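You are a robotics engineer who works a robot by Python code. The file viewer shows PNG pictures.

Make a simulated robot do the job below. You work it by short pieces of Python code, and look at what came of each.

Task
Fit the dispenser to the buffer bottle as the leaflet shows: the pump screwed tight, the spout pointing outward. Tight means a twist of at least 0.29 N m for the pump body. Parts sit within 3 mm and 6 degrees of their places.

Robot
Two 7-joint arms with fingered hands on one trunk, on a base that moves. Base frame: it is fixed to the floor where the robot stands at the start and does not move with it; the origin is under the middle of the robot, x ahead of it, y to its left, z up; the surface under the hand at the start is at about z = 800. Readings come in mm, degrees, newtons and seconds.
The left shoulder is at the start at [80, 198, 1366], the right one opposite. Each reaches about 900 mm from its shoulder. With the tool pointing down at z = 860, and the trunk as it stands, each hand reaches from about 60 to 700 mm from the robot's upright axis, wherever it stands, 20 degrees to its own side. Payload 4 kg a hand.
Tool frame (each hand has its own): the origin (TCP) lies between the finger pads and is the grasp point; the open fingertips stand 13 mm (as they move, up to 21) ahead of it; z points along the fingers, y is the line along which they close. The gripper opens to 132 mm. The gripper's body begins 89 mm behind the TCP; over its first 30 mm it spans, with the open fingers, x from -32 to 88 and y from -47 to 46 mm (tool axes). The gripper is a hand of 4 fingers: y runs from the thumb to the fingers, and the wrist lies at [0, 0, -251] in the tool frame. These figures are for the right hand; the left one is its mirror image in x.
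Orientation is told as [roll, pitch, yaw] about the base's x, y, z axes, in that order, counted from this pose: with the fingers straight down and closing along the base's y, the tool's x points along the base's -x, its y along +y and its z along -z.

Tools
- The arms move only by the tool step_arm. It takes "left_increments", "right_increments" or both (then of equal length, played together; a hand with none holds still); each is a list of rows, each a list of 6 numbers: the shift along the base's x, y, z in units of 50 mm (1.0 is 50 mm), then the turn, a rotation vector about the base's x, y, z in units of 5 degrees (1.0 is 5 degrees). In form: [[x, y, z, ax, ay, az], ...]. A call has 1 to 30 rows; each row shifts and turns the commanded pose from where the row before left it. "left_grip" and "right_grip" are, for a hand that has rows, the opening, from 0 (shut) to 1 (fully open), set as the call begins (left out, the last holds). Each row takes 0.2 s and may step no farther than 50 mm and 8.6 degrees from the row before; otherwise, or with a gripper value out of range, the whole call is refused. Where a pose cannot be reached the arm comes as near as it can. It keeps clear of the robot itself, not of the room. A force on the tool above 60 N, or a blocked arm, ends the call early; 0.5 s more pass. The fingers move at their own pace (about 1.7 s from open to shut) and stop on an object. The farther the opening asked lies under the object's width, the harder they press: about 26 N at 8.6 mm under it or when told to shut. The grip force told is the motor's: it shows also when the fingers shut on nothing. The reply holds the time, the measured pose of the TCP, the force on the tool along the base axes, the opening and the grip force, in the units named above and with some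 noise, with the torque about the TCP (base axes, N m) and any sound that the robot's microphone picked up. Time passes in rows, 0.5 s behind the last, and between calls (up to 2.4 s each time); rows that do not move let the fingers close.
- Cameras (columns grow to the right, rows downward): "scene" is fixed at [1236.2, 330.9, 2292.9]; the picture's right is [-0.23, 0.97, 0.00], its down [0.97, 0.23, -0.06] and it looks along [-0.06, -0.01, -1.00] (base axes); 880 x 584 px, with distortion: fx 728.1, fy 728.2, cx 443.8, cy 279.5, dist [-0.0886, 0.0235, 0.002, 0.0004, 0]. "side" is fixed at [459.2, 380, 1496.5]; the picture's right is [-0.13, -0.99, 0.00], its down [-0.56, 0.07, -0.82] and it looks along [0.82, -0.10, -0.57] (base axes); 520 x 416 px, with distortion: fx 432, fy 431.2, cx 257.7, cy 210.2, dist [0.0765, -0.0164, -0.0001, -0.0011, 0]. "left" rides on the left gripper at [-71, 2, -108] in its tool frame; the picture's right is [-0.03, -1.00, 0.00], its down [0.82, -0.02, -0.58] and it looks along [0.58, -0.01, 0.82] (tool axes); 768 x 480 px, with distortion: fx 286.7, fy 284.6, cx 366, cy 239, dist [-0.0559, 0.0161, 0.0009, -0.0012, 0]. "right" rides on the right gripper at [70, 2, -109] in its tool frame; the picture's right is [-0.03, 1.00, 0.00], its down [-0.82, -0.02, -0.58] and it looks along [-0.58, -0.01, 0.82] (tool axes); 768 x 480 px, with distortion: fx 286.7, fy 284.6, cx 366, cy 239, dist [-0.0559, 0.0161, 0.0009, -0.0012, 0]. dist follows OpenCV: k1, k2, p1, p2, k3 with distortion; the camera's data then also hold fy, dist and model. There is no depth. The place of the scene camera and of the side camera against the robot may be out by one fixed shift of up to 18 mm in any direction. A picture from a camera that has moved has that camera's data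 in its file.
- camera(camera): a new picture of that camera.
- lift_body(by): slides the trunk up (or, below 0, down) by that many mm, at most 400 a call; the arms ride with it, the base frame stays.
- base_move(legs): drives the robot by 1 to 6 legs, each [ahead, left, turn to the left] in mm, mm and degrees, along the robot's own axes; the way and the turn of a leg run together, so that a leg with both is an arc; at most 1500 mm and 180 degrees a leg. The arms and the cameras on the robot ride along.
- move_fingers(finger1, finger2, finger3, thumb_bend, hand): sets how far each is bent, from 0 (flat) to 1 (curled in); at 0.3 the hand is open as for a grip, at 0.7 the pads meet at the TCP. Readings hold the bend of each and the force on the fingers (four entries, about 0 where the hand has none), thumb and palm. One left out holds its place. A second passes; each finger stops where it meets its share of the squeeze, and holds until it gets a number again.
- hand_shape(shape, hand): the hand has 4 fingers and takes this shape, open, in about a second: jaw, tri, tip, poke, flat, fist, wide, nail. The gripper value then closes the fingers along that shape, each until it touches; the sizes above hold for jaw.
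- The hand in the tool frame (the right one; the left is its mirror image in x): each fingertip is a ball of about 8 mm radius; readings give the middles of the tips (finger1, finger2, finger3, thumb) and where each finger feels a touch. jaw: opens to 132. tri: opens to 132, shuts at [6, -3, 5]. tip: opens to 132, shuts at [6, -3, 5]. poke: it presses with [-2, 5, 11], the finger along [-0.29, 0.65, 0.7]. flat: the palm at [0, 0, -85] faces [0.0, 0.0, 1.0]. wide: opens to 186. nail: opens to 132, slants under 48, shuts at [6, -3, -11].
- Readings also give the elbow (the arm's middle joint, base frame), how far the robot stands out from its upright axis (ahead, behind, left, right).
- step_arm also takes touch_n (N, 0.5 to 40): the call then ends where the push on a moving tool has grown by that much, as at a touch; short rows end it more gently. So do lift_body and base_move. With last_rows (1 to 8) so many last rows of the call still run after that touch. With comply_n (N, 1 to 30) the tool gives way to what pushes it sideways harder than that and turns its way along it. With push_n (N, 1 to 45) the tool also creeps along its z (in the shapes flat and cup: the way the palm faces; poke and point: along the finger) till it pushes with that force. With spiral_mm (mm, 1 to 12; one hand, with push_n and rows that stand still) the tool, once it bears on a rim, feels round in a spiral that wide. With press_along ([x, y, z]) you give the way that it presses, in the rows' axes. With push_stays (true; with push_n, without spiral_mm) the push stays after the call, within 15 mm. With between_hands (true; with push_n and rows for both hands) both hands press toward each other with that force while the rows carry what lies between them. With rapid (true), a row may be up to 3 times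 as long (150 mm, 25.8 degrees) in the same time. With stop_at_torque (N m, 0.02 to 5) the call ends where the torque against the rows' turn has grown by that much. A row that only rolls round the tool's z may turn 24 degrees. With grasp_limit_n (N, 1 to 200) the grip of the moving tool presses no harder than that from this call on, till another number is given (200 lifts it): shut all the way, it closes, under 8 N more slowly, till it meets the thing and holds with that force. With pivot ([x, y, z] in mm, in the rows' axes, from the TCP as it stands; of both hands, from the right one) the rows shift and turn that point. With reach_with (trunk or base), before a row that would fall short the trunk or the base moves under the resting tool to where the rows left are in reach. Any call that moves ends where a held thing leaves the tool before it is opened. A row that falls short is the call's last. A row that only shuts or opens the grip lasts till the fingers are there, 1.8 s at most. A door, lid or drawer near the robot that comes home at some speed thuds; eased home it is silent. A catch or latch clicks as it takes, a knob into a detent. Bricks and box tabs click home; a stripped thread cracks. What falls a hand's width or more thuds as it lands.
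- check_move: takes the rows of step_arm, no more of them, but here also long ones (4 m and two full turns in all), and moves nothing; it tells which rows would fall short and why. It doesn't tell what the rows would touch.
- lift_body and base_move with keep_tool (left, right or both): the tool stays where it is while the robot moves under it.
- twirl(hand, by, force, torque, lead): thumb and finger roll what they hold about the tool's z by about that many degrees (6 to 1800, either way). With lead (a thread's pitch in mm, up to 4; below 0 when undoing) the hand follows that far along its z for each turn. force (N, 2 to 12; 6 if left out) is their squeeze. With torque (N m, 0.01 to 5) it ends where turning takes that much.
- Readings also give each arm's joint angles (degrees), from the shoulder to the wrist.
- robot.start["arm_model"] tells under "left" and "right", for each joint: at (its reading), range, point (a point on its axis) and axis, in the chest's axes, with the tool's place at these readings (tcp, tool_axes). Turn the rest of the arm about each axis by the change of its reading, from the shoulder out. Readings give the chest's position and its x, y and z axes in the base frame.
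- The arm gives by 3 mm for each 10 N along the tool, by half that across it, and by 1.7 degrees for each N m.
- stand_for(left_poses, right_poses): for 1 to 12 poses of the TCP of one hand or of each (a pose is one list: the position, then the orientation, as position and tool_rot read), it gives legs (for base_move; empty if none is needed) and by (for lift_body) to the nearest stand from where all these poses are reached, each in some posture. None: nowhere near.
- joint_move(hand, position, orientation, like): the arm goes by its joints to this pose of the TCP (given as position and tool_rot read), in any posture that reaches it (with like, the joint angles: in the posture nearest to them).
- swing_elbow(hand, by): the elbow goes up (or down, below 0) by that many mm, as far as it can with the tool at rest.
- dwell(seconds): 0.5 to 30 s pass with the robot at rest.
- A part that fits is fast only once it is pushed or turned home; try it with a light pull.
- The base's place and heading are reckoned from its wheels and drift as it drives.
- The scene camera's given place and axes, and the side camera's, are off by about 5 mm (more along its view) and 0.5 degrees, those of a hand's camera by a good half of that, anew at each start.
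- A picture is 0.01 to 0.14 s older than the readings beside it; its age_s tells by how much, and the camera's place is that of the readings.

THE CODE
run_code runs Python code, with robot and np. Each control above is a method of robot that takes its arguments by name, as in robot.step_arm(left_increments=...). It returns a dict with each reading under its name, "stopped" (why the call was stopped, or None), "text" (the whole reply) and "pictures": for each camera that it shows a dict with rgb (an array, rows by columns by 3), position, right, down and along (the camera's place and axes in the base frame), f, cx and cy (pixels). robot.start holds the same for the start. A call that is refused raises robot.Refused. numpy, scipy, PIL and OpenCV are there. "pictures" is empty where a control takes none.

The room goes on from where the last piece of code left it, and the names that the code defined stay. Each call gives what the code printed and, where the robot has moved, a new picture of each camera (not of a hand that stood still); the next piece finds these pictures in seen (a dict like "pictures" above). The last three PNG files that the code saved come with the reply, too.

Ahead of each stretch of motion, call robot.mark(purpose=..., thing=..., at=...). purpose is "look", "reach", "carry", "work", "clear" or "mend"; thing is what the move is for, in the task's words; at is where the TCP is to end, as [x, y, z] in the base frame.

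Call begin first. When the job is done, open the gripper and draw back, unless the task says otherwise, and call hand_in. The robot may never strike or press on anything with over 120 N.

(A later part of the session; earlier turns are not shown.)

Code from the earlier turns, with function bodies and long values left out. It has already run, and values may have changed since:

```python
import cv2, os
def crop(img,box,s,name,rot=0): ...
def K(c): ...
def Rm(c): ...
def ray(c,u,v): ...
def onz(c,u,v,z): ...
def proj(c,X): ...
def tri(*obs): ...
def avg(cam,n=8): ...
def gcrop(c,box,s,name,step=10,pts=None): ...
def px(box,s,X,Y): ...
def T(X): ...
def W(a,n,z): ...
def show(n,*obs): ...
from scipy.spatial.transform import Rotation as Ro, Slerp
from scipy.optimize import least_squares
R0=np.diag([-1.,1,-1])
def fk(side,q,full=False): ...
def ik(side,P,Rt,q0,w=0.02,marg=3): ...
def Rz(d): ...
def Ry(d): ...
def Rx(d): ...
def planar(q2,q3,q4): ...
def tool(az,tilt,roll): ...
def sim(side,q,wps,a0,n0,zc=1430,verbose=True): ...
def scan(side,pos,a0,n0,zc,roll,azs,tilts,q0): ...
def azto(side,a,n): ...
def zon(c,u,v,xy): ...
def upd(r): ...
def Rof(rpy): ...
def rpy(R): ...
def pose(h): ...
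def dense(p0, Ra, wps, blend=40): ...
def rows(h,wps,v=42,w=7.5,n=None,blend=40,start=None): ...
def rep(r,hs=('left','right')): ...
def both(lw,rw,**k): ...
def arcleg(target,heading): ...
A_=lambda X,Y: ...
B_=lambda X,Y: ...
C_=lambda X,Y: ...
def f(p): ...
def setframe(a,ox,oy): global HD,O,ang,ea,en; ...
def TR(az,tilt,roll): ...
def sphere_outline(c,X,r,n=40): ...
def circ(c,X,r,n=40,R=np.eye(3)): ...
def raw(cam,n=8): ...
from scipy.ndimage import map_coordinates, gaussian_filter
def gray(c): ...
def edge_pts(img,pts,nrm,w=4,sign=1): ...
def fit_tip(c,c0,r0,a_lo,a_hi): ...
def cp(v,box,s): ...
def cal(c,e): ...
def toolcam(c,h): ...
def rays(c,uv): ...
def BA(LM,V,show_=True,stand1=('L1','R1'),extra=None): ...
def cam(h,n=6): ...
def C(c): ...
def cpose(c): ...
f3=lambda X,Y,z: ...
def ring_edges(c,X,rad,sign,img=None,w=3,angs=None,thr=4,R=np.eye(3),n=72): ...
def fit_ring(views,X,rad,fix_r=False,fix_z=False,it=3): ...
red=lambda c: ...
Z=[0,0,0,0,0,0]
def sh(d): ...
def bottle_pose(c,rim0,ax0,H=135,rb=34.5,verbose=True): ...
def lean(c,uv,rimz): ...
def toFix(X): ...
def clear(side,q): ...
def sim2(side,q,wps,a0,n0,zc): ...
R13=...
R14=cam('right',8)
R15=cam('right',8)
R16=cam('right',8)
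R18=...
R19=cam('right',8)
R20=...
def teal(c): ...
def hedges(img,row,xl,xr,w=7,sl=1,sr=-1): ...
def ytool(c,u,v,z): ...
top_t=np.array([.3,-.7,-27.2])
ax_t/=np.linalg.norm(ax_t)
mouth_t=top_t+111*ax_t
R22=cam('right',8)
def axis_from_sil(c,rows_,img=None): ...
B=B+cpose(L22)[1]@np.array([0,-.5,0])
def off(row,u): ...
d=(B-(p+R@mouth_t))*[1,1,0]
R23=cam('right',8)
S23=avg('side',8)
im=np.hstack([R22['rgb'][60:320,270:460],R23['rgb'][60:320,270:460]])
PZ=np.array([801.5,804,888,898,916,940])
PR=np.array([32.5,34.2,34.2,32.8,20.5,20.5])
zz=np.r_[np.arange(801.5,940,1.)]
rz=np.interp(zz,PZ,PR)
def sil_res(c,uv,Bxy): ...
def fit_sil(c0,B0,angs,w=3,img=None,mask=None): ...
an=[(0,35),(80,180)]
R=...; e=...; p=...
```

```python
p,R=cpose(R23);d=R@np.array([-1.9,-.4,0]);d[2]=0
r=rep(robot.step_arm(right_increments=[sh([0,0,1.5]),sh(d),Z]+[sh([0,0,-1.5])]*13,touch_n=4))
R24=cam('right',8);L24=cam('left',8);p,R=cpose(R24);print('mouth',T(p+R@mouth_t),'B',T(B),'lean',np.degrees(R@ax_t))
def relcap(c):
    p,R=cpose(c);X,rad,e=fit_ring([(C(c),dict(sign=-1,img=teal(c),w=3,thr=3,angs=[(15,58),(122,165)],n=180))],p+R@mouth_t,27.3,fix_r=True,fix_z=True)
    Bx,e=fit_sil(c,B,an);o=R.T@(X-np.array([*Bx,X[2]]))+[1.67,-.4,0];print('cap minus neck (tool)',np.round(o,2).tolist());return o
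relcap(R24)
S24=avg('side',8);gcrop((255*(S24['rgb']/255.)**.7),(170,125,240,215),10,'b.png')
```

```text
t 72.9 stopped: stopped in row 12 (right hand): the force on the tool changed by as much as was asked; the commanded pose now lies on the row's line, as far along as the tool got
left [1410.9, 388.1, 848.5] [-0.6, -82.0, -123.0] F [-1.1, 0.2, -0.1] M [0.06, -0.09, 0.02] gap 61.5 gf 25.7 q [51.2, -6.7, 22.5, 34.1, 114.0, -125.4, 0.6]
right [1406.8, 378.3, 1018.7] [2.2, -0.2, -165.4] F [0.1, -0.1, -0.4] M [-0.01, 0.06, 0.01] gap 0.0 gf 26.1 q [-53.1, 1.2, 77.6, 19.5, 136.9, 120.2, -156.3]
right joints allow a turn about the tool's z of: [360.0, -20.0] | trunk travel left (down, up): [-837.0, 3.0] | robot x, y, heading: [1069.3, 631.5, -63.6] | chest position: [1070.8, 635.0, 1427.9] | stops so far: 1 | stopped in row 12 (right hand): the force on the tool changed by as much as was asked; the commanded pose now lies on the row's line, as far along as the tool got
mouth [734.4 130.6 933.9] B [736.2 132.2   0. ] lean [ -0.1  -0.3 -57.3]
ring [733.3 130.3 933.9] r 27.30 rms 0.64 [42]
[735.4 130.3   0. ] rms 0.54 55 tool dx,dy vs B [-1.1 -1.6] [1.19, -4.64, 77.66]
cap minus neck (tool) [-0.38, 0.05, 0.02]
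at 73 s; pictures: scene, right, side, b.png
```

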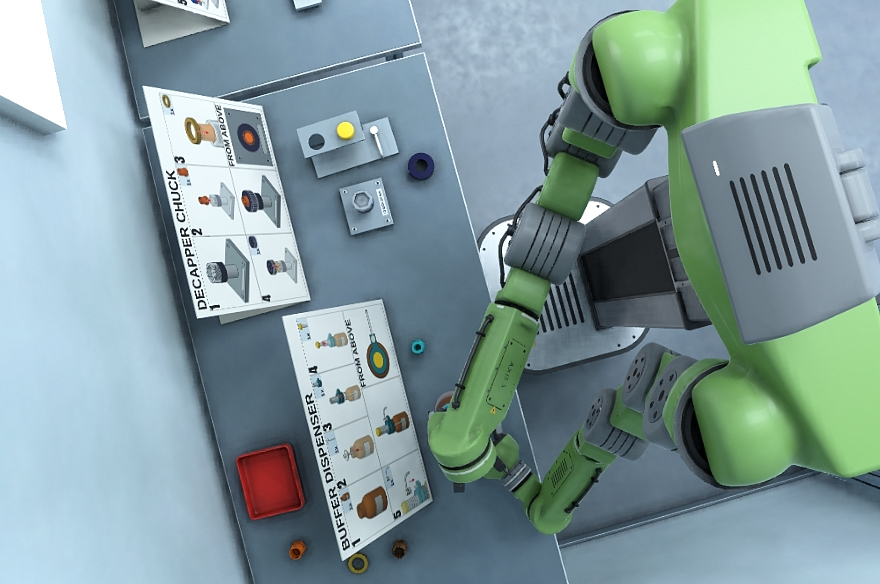

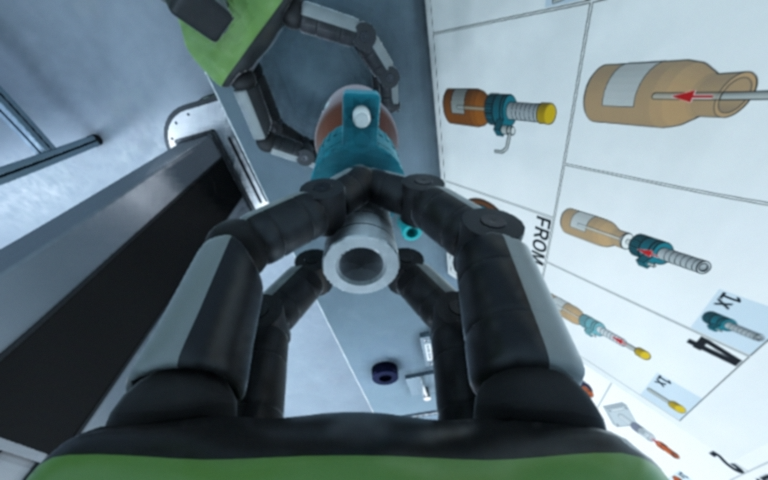

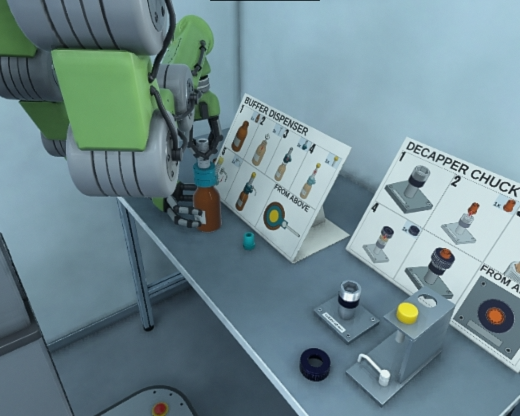

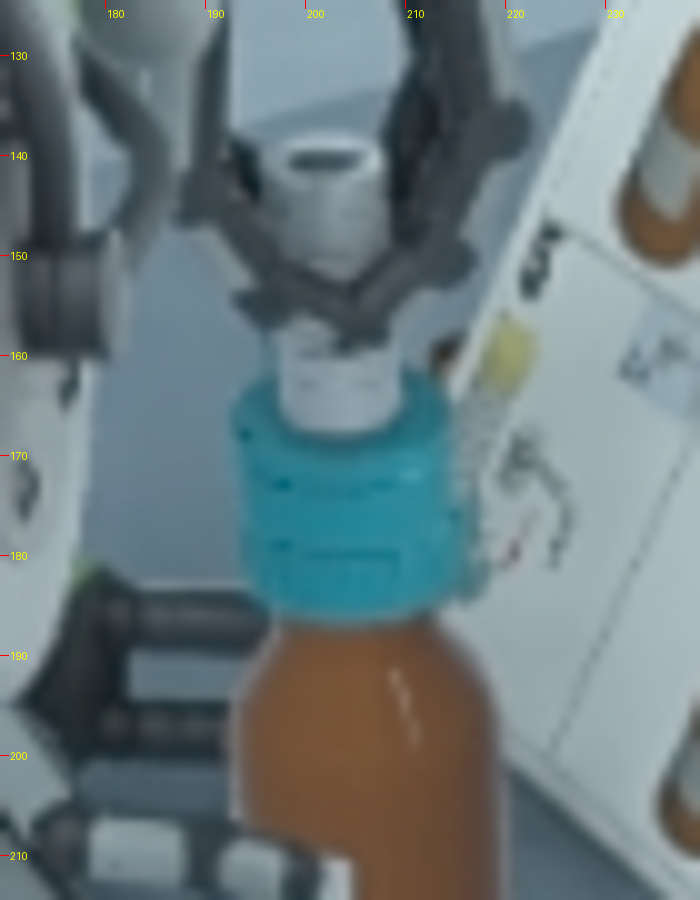

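```python
def rotz(d): return [0,0,0,0,0,d/5]
robot.mark(purpose='work',thing='pump body',at=(p-[0,0,2]).round().tolist())
r=rep(robot.step_arm(right_increments=[rotz(-4)]+[rotz(-8.4)]*17,pivot=(R@mouth_t).tolist(),push_n=4,stop_at_torque=0.15))
R25=cam('right',8);L25=cam('left',8);p,R=cpose(R25);print('mouth',T(p+R@mouth_t),'lean',np.degrees(R@ax_t),r['right_finger forces'])
relcap(R25)
im=np.hstack([R24['rgb'][60:320,270:460],R25['rgb'][60:320,270:460]]);gcrop((255*(im/255.)**.7),(0,0,380,260),3.5,'a.png')
gcrop((255*(L25['rgb']/255.)**.7),(270,0,490,120),5,'b.png')
```

```text
t 77.1 stopped: None
left [1410.5, 387.8, 848.4] [-0.6, -82.0, -123.1] F [-1.5, -1.9, 0.5] M [0.09, -0.14, -0.03] gap 61.0 gf 26.3 q [51.0, -6.6, 22.4, 34.1, 114.0, -125.2, 0.6]
right [1406.8, 380.4, 1017.3] [2.1, 0.0, 47.4] F [1.3, 1.4, 1.8] M [0.06, -0.08, 0.04] gap 0.0 gf 26.1 q [-51.7, 8.4, 54.5, 43.5, 128.1, 138.6, -21.9]
right joints allow a turn about the tool's z of: [210.0, -160.0] | trunk travel left (down, up): [-837.0, 3.0] | robot x, y, heading: [1069.3, 631.5, -63.6] | chest position: [1070.5, 635.4, 1427.9] | stops so far: 1
mouth [735.  132.1 932.4] lean [ -0.2   0.  -57.3] [0.0, 0.0, 0.1, 0.1, 0.0, 0.0]
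ring [735.9 132.2 932.4] r 27.30 rms 0.66 [41]
[734.3 132.5   0. ] rms 0.36 55 tool dx,dy vs B [1.9 0.3] [1.14, -4.3, 76.09]
cap minus neck (tool) [0.04, -0.68, -0.01]
at 77 s; pictures: scene, right, side, a.png, b.png
```

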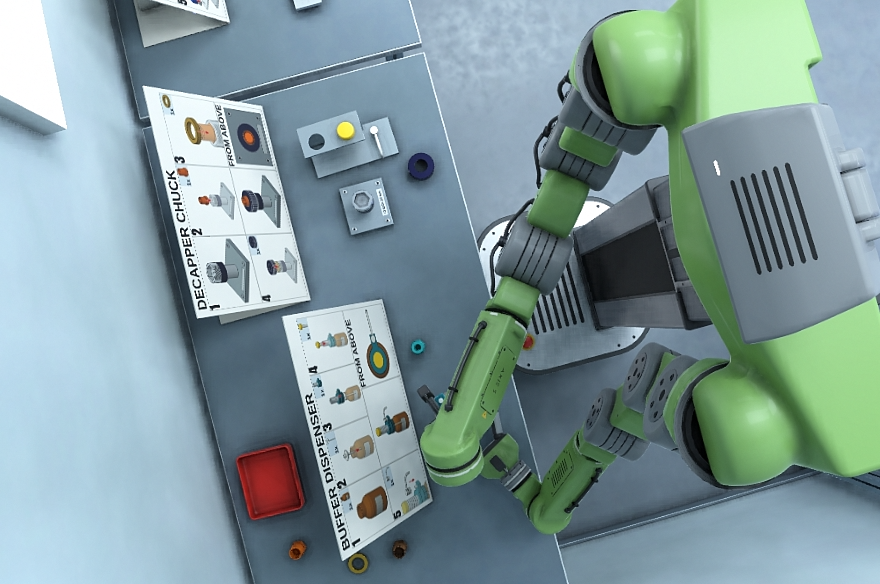

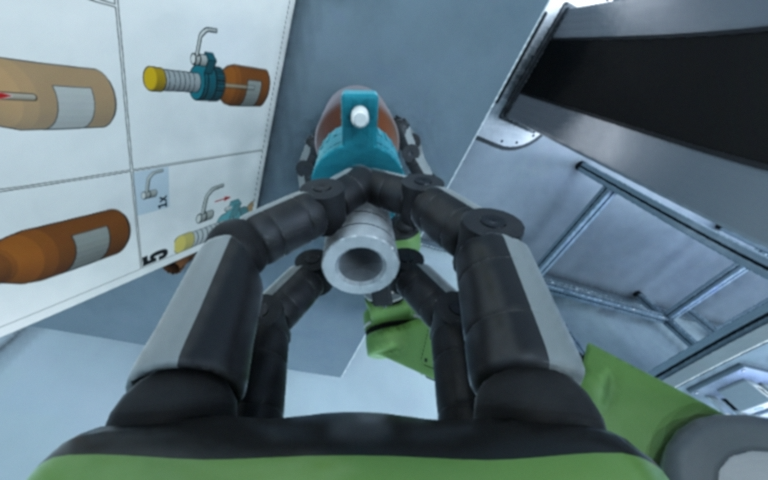

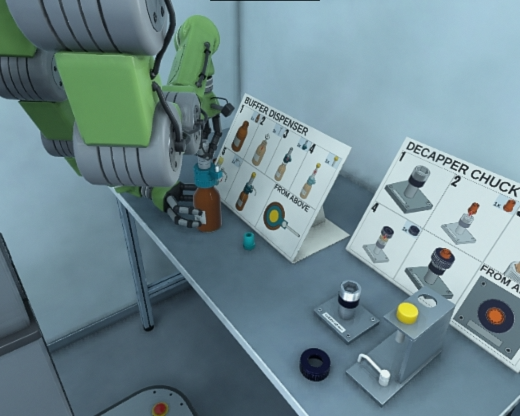

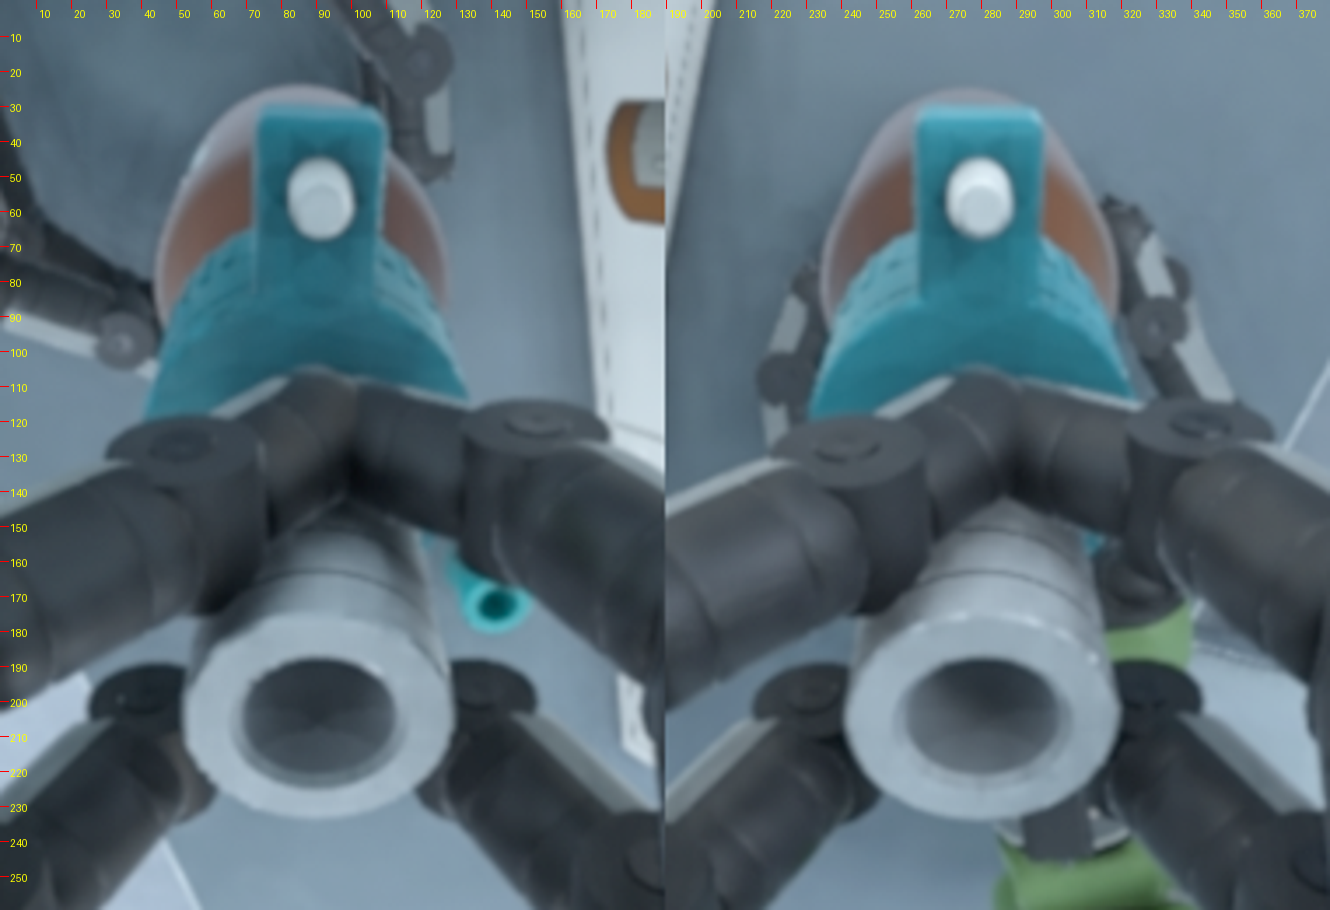

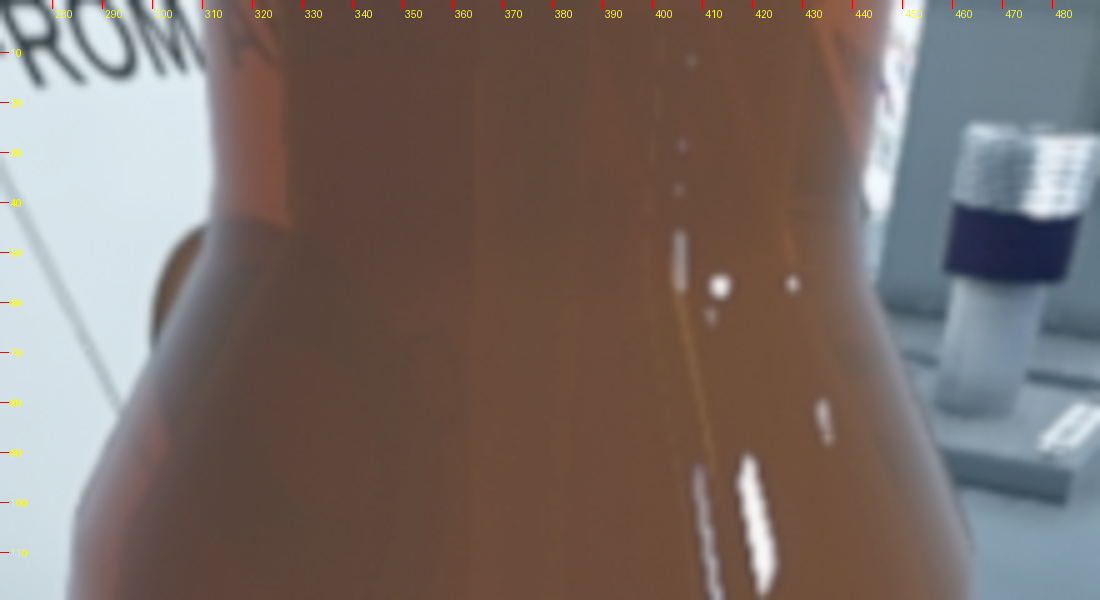

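```python
r=rep(robot.step_arm(right_increments=[rotz(-8.4)]*21+[rotz(-4)],pivot=(R@mouth_t).tolist(),push_n=4,stop_at_torque=0.15))
R26=cam('right',8);L26=cam('left',8);p,R=cpose(R26);print('mouth',T(p+R@mouth_t),'lean',np.degrees(R@ax_t),r['right_finger forces'])
im=np.hstack([R25['rgb'][60:320,270:460],R26['rgb'][60:320,270:460]]);gcrop((255*(im/255.)**.7),(0,0,380,260),3.5,'a.png')
gcrop((255*(L26['rgb']/255.)**.7),(270,0,490,120),5,'b.png')
```

```text
t 81.9 stopped: None
left [1410.6, 387.8, 848.5] [-0.5, -82.0, -123.2] F [-0.2, -1.5, -0.8] M [0.1, -0.06, -0.08] gap 61.0 gf 26.2 q [51.1, -6.6, 22.5, 34.2, 114.0, -125.3, 0.6]
right [1407.8, 378.4, 1014.1] [2.0, -0.1, -132.6] F [0.4, 1.2, 1.7] M [-0.01, 0.02, 0.03] gap 0.0 gf 26.4 q [-52.5, 18.5, 22.1, 75.6, 115.2, 152.0, 147.6]
right joints allow a turn about the tool's z of: [30.0, -340.0] | trunk travel left (down, up): [-837.0, 3.0] | robot x, y, heading: [1069.3, 631.5, -63.5] | chest position: [1070.6, 635.3, 1427.9] | stops so far: 1
mouth [733.  132.  930.5] lean [  0.   -0.1 -57.3] [0.0, 0.0, 0.0, 0.0, 0.0, 0.0]
at 82 s; pictures: scene, right, side, a.png, b.png
```

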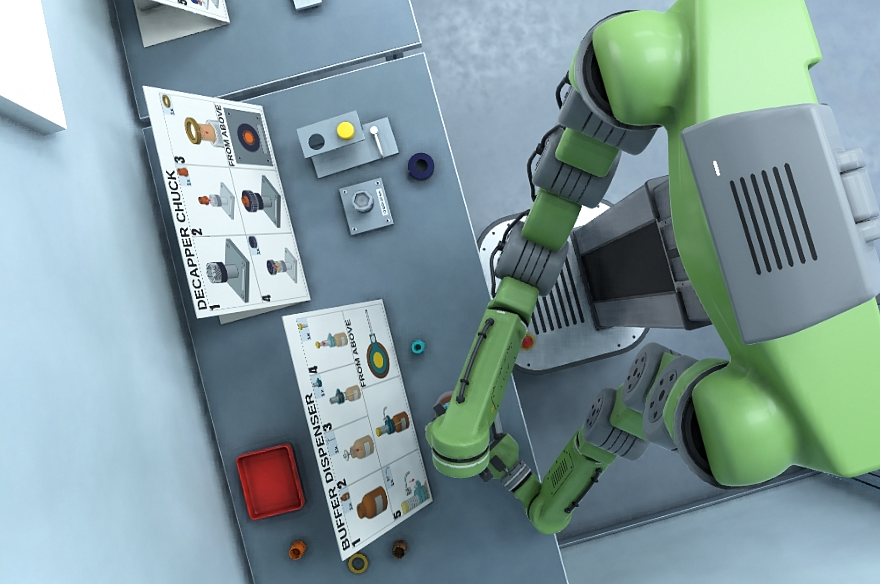

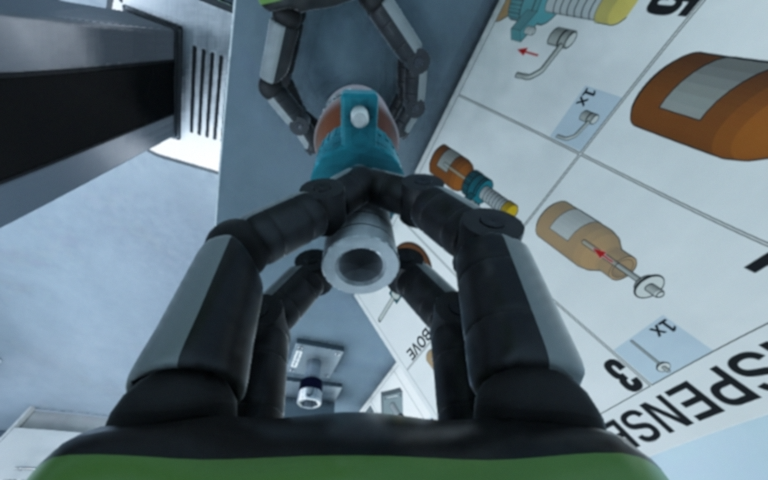

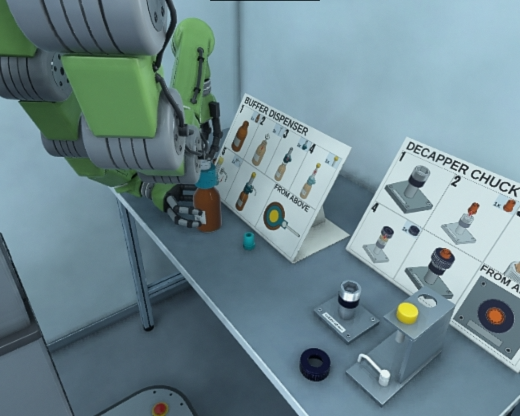

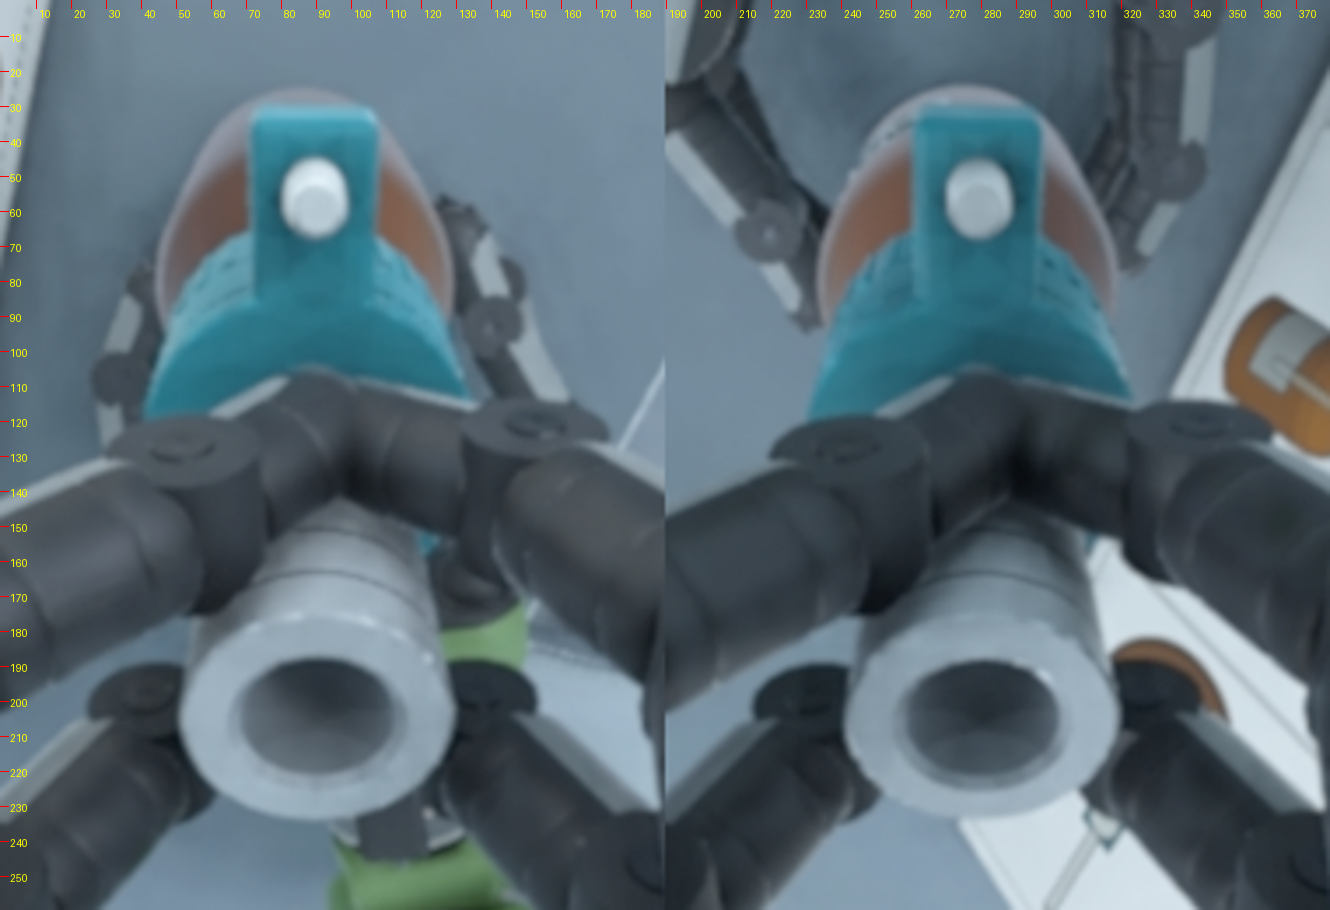

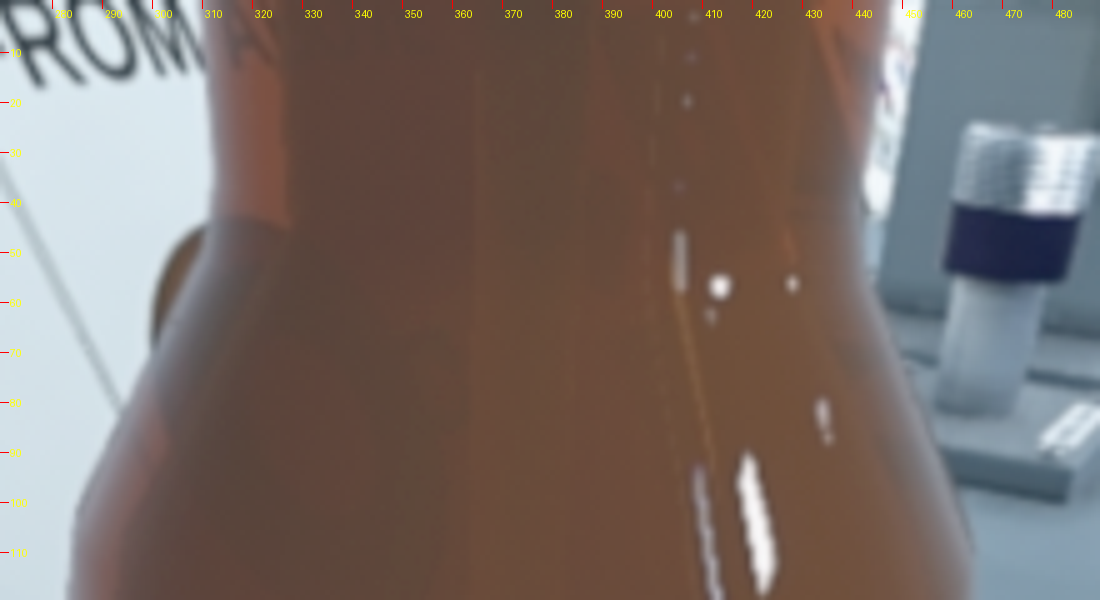

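```python
r=rep(robot.step_arm(right_increments=[rotz(-7.5)]*3,pivot=(R@mouth_t).tolist(),push_n=4,stop_at_torque=0.15),('right',))
R27=cam('right',2);p,R=cpose(R27);yaw=rpy(R)[2];print('mouth',T(p+R@mouth_t),yaw)
Rv=Rz(yaw)@R0;Bc=W(734.4,131.0,0)
rv=np.degrees(Ro.from_matrix(Rv@R.T).as_rotvec())/5
d=Bc+[0,0,p[2]]-p
rr=[Z]*5+[[*(d/50),*rv]]+[rotz(12)]+[rotz(23.3)]*14+[rotz(9.8)]+[sh([0,0,-12]),sh([0,0,-20]),sh([0,0,970.5-p[2]+32])]
ck=robot.check_move(right_increments=rr)['text'];print(len(rr),ck[:300])
if ck.startswith('every row'):
    robot.mark(purpose='reach',thing='pump body (new grip on its cap)',at=(Bc+[0,0,970]).round().tolist())
    r=rep(robot.step_arm(right_increments=rr,right_grip=0.62))
    R28=cam('right',8);p,R=cpose(R28);print(T(p),rpy(R))
```

```text
t 82.9 stopped: None
right [1405.8, 377.8, 1014.9] [2.0, 0.1, -155.4] F [2.4, 1.5, 2.0] M [-0.02, 0.01, 0.04] gap 0.0 gf 26.0 q [-52.8, 20.4, 18.3, 77.9, 112.6, 154.4, 168.2]
right joints allow a turn about the tool's z of: [10.0, -360.0] | trunk travel left (down, up): [-837.0, 3.0] | robot x, y, heading: [1069.3, 631.5, -63.5] | chest position: [1070.6, 635.2, 1427.9] | stops so far: 1
mouth [733.9 131.5 929.5] -155.36779455862032
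25 every row is in reach
right fingertips at the last pose, as now bent (base frame): [[1425.0, 379.0, 967.0], [1389.0, 375.0, 968.0], [1388.0, 381.0, 967.0], [1426.0, 386.0, 968.0]]
t 89.8 stopped: None
left [1410.8, 388.1, 848.6] [-1.0, -81.9, -122.6] F [-0.1, 0.3, 1.4] M [0.1, -0.04, 0.01] gap 60.8 gf 25.7 q [51.2, -5.6, 20.2, 35.5, 114.1, -125.4, 0.8]
right [1407.7, 382.2, 970.7] [0.1, -0.1, -167.1] F [-0.7, 0.1, -0.4] M [0.0, 0.0, -0.03] gap 83.0 gf 0.0 q [-52.4, 3.7, 63.7, 27.8, 140.7, 117.0, -153.2]
right joints allow a turn about the tool's z of: [340.0, -20.0] | trunk travel left (down, up): [-837.0, 3.0] | robot x, y, heading: [1069.3, 631.5, -63.6] | chest position: [1071.9, 635.2, 1429.0] | stops so far: 1
[736.6 130.1 969.3] [   0.1   -0.1 -167.3]
at 90 s; pictures: scene, right, side
```

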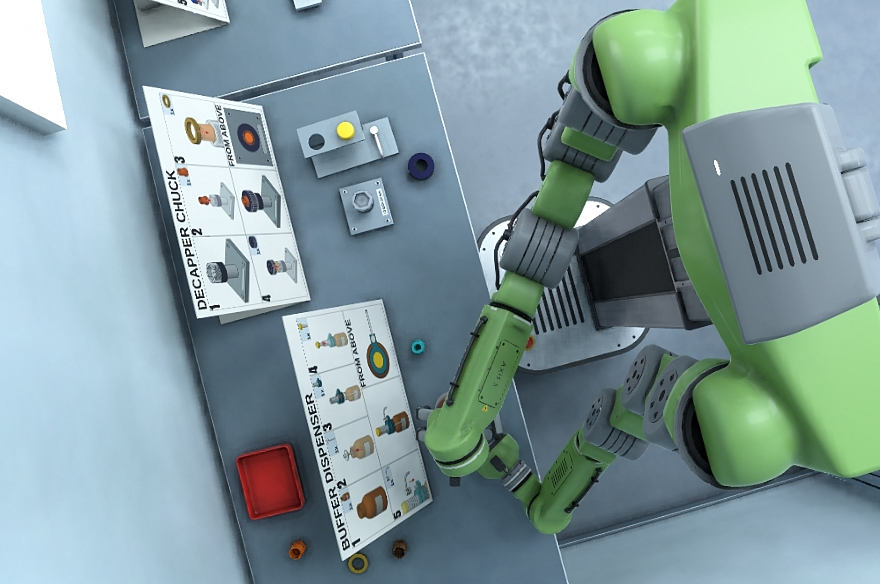

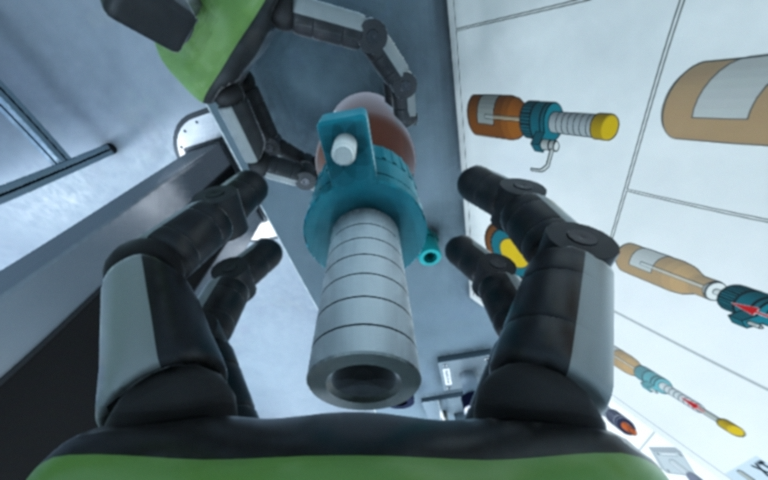

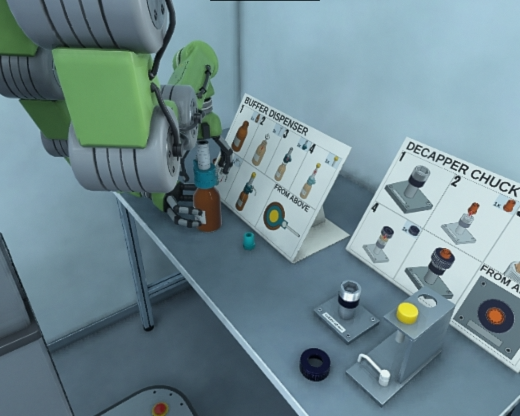

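```python
def pump_in_tool(c,ztop,zcap):
    p,R=cpose(c)
    X,rad,e=fit_ring([(C(c),dict(sign=0,w=5,angs=[(160,215),(325,380)]))],p+R@np.array([-1,.5,ztop]),14.5,fix_r=True)
    X2,rad,e2=fit_ring([(C(c),dict(sign=1,w=5,img=teal(c),angs=[(25,155)]))],p+R@np.array([-1,.5,zcap]),14.5,fix_r=True,fix_z=True)
    X3,rad,e3=fit_ring([(C(c),dict(sign=-1,w=5,img=teal(c),angs=[(150,215),(325,390)]))],p+R@np.array([-1,.5,zcap]),26.8,fix_r=True)
    print('top',np.round(R.T@(X-p),1),'barrel foot',np.round(R.T@(X2-p),1),'cap',np.round(R.T@(X3-p),1));return X,X2,X3,np.vstack(e+e2+e3)
X,X2,X3,e=pump_in_tool(R28,-71,-5)
gcrop((255*(R28['rgb']/255.)**.7),(280,80,450,420),3.3,'a.png',pts=e,step=20)
```

```text
ring [ 734.6  130.7 1039.9] r 14.50 rms 0.08 [12]
ring [735.1 130.9 974.3] r 14.50 rms 0.22 [26]
ring [735.8 131.7 976.4] r 26.80 rms 1.66 [22]
top [ -1.9   1.2 -70.6] barrel foot [-1.3  1.2 -5. ] cap [-0.4  1.8 -7.1]
at 90 s; pictures: a.png
```

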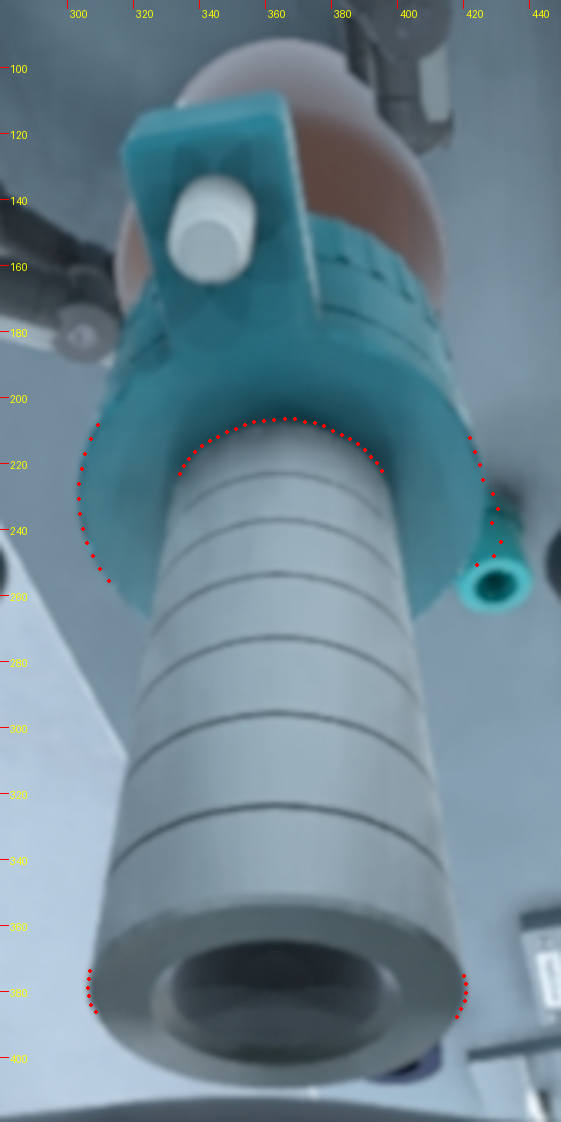

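```python
p,R=cpose(R28);d=R@np.array([-1.4,.8,0])
robot.mark(purpose='work',thing='pump body',at=(p-[0,0,3]).round().tolist())
r=rep(robot.step_arm(right_increments=[sh(d),Z,Z,Z,Z,Z],right_grip=0,grasp_limit_n=9))
print([(k,v) for k,v in r.items() if k.startswith('right') and('touch' in k or 'finger forces' in k or 'tips' in k)])
R29=cam('right',6);print(T(cpose(R29)[0]))
if min(np.array(r['right_finger forces'])[[0,1,2,4]])>2:
    r=rep(robot.step_arm(right_increments=[rotz(-4)]+[rotz(-8.4)]*29,push_n=3,stop_at_torque=0.12))
    R30=cam('right',6);L30=cam('left',6);print(T(cpose(R30)[0]))
    im=np.hstack([R29['rgb'][80:420,270:460],R30['rgb'][80:420,270:460]]);gcrop((255*(im/255.)**.7),(0,0,380,340),3,'a.png',step=20)
    gcrop((255*(L30['rgb']/255.)**.7),(270,0,490,120),5,'b.png')
```

```text
t 91.5 stopped: None
left [1410.8, 388.1, 848.6] [-1.0, -81.9, -122.7] F [-0.8, 0.7, 1.4] M [0.09, -0.07, 0.01] gap 60.8 gf 26.4 q [51.2, -4.9, 19.5, 34.9, 113.8, -125.1, 0.1]
right [1405.5, 379.5, 969.7] [0.2, -0.1, -167.3] F [1.0, -0.2, 0.1] M [0.0, -0.02, 0.02] gap 41.9 gf 0.0 q [-52.1, 3.1, 64.9, 26.6, 141.3, 115.9, -152.8]
right joints allow a turn about the tool's z of: [340.0, -20.0] | trunk travel left (down, up): [-837.0, 3.0] | robot x, y, heading: [1069.3, 631.5, -63.5] | chest position: [1070.7, 636.2, 1431.7] | stops so far: 1
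[('right_finger forces', [0.8, 0.1, 0.0, 0.0, 0.3, 0.1]), ('right_fingertips', [[17.7, 28.5, 4.2], [-17.1, 27.5, 4.5], [-17.5, -27.7, 5.1], [18.1, -28.8, 5.0]]), ('right_touch', [[13.3, 23.9, 4.6], None, None, [15.3, -22.3, 4.2]])]
[733.3 131.8 970. ]
at 91 s; pictures: scene, right, side
```

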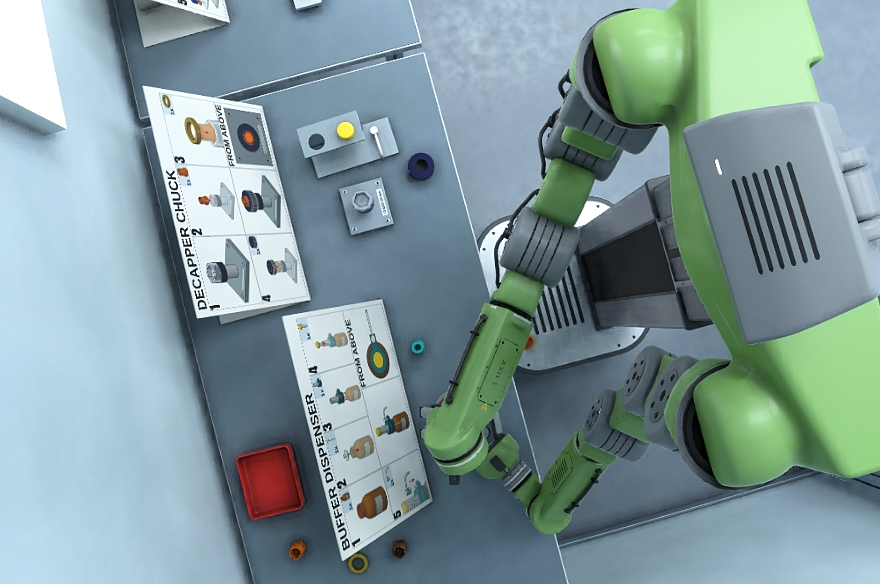

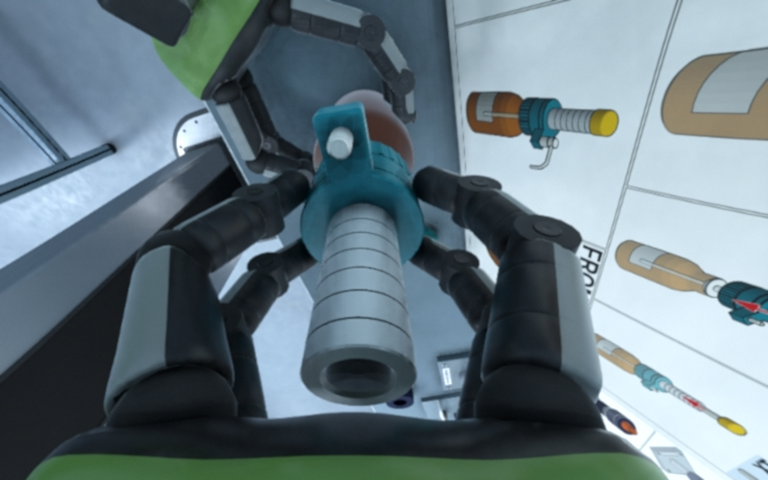

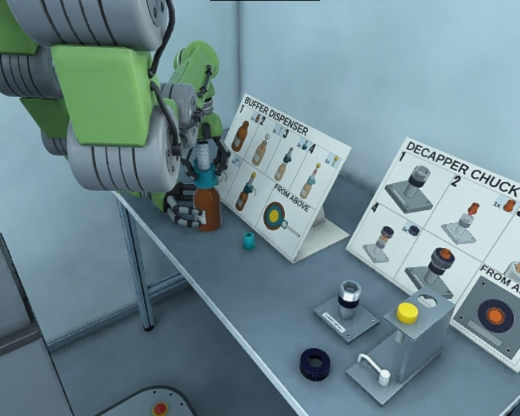

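```python
p,R=cpose(R29)
r=rep(robot.step_arm(right_increments=[sh(R@np.array([1.2,0,0])),Z,Z,Z]))
print([(k,v) for k,v in r.items() if k.startswith('right') and('touch' in k or 'finger forces' in k or 'tips' in k)])
R29=cam('right',6);print(T(cpose(R29)[0]))
if min(np.array(r['right_finger forces'])[[0,1,2,4]])>2:
    r=rep(robot.step_arm(right_increments=[rotz(-4)]+[rotz(-8.4)]*29,push_n=3,stop_at_torque=0.12))
    R30=cam('right',6);L30=cam('left',6);print(T(cpose(R30)[0]))
    im=np.hstack([R29['rgb'][80:420,270:460],R30['rgb'][80:420,270:460]]);gcrop((255*(im/255.)**.7),(0,0,380,340),3,'a.png',step=20)
    gcrop((255*(L30['rgb']/255.)**.7),(270,0,490,120),5,'b.png')
```

```text
t 92.4 stopped: None
left [1410.9, 388.2, 848.7] [-1.2, -82.1, -122.3] F [0.5, 0.5, 2.2] M [0.05, -0.01, -0.06] gap 60.7 gf 26.2 q [51.2, -4.8, 19.4, 34.8, 113.9, -125.2, 0.1]
right [1406.1, 379.2, 969.9] [0.2, 0.1, -167.1] F [0.1, -0.4, 0.6] M [-0.03, -0.03, 0.01] gap 37.7 gf 6.5 q [-52.2, 3.3, 64.7, 26.5, 141.3, 115.9, -152.7]
right joints allow a turn about the tool's z of: [340.0, -20.0] | trunk travel left (down, up): [-837.0, 3.0] | robot x, y, heading: [1069.3, 631.5, -63.5] | chest position: [1070.8, 636.2, 1431.7] | stops so far: 1
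[('right_finger forces', [4.9, 5.3, 4.9, 0.0, 4.9, 0.0]), ('right_fingertips', [[18.2, 26.7, 5.0], [-18.3, 25.5, 5.2], [-17.6, -23.9, 4.8], [18.0, -27.7, 5.0]]), ('right_touch', [[13.8, 22.8, 4.4], [-15.8, 19.9, 5.1], [-15.4, -20.4, 4.8], [15.5, -22.1, 3.9]])]
[735.  131.6 969.6]
t 98.9 stopped: None
left [1410.5, 386.2, 849.3] [0.8, -82.0, -124.5] F [-2.1, 0.6, 0.3] M [0.03, -0.19, -0.05] gap 60.7 gf 25.9 q [51.2, -4.9, 19.5, 35.0, 113.8, -125.1, -0.2]
right [1406.3, 379.6, 966.3] [0.3, -0.4, -54.8] F [2.7, -1.1, 3.3] M [0.0, 0.03, 0.04] gap 38.2 gf 8.8 q [-52.1, 13.0, 31.5, 60.8, 131.5, 132.2, 84.9]
right joints allow a turn about the tool's z of: [90.0, -270.0] | trunk travel left (down, up): [-837.0, 3.0] | robot x, y, heading: [1069.3, 631.5, -63.6] | chest position: [1070.7, 636.2, 1431.8] | stops so far: 1
[734.3 132.8 966.2]
at 99 s; pictures: scene, right, side, a.png, b.png
```

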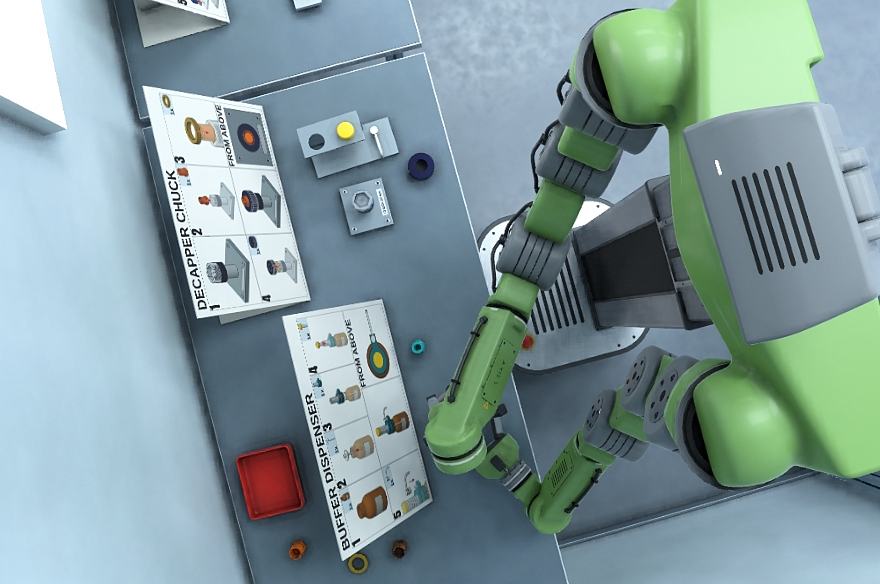

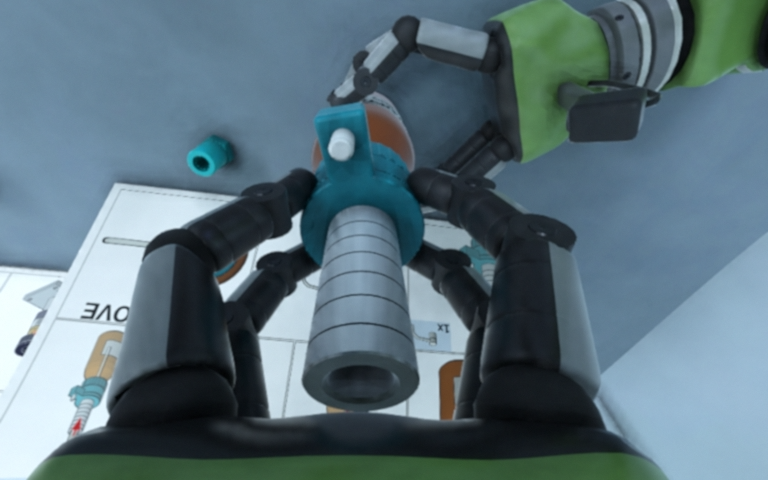

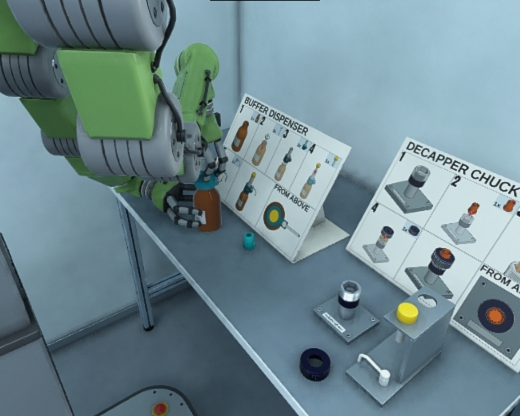

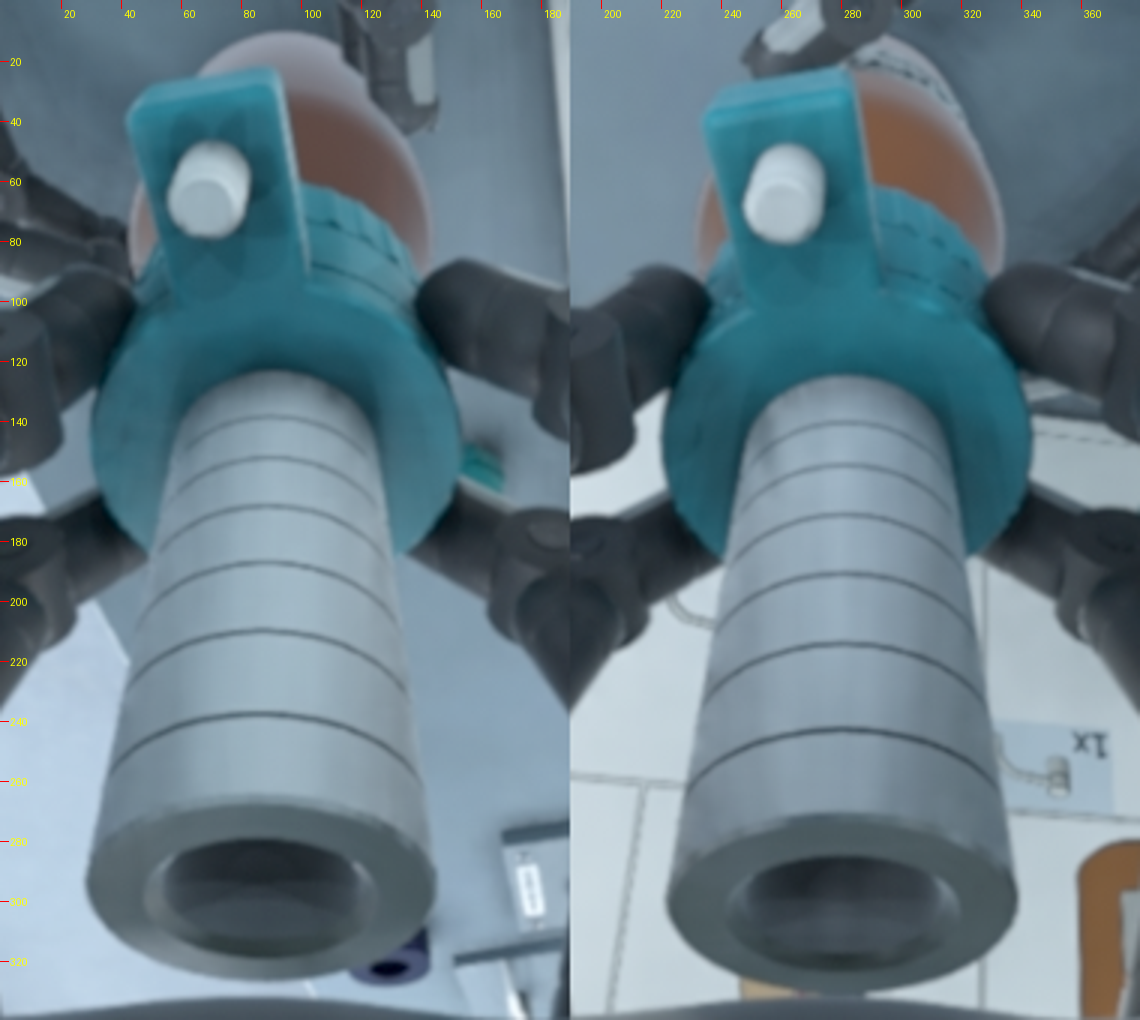

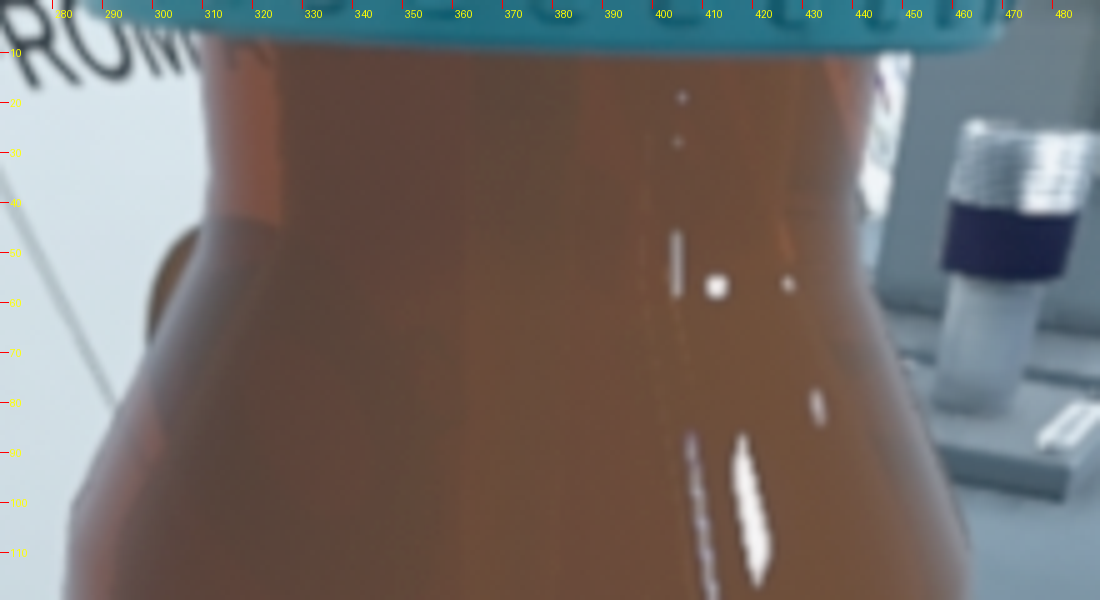

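```python
r=rep(robot.step_arm(right_increments=[rotz(-8.2)]*10+[rotz(-4)],push_n=3,stop_at_torque=0.12))
R31=cam('right',6);L31=cam('left',6);print(T(cpose(R31)[0]),rpy(cpose(R31)[1]))
im=np.hstack([R30['rgb'][80:420,270:460],R31['rgb'][80:420,270:460]]);gcrop((255*(im/255.)**.7),(0,0,380,340),3,'a.png',step=20)
gcrop((255*(L31['rgb']/255.)**.7),(270,0,490,120),5,'b.png')
```

```text
t 101.6 stopped: None
left [1411.1, 387.1, 848.4] [0.1, -82.1, -123.7] F [-0.2, 1.1, -0.8] M [0.07, -0.07, -0.04] gap 60.7 gf 26.1 q [51.2, -4.8, 19.4, 34.9, 113.8, -125.2, -0.1]
right [1406.5, 379.9, 965.2] [0.0, -0.2, -140.6] F [0.8, -1.7, 2.3] M [-0.03, -0.04, 0.06] gap 38.2 gf 8.2 q [-52.3, 18.0, 20.2, 68.9, 128.3, 136.5, 167.8]
right joints allow a turn about the tool's z of: [0.0, -350.0] | trunk travel left (down, up): [-837.0, 3.0] | robot x, y, heading: [1069.3, 631.5, -63.5] | chest position: [1070.8, 636.2, 1431.7] | stops so far: 1
[733.9 131.6 965. ] [   0.2   -0.3 -140.5]
at 102 s; pictures: scene, right, side, a.png, b.png
```

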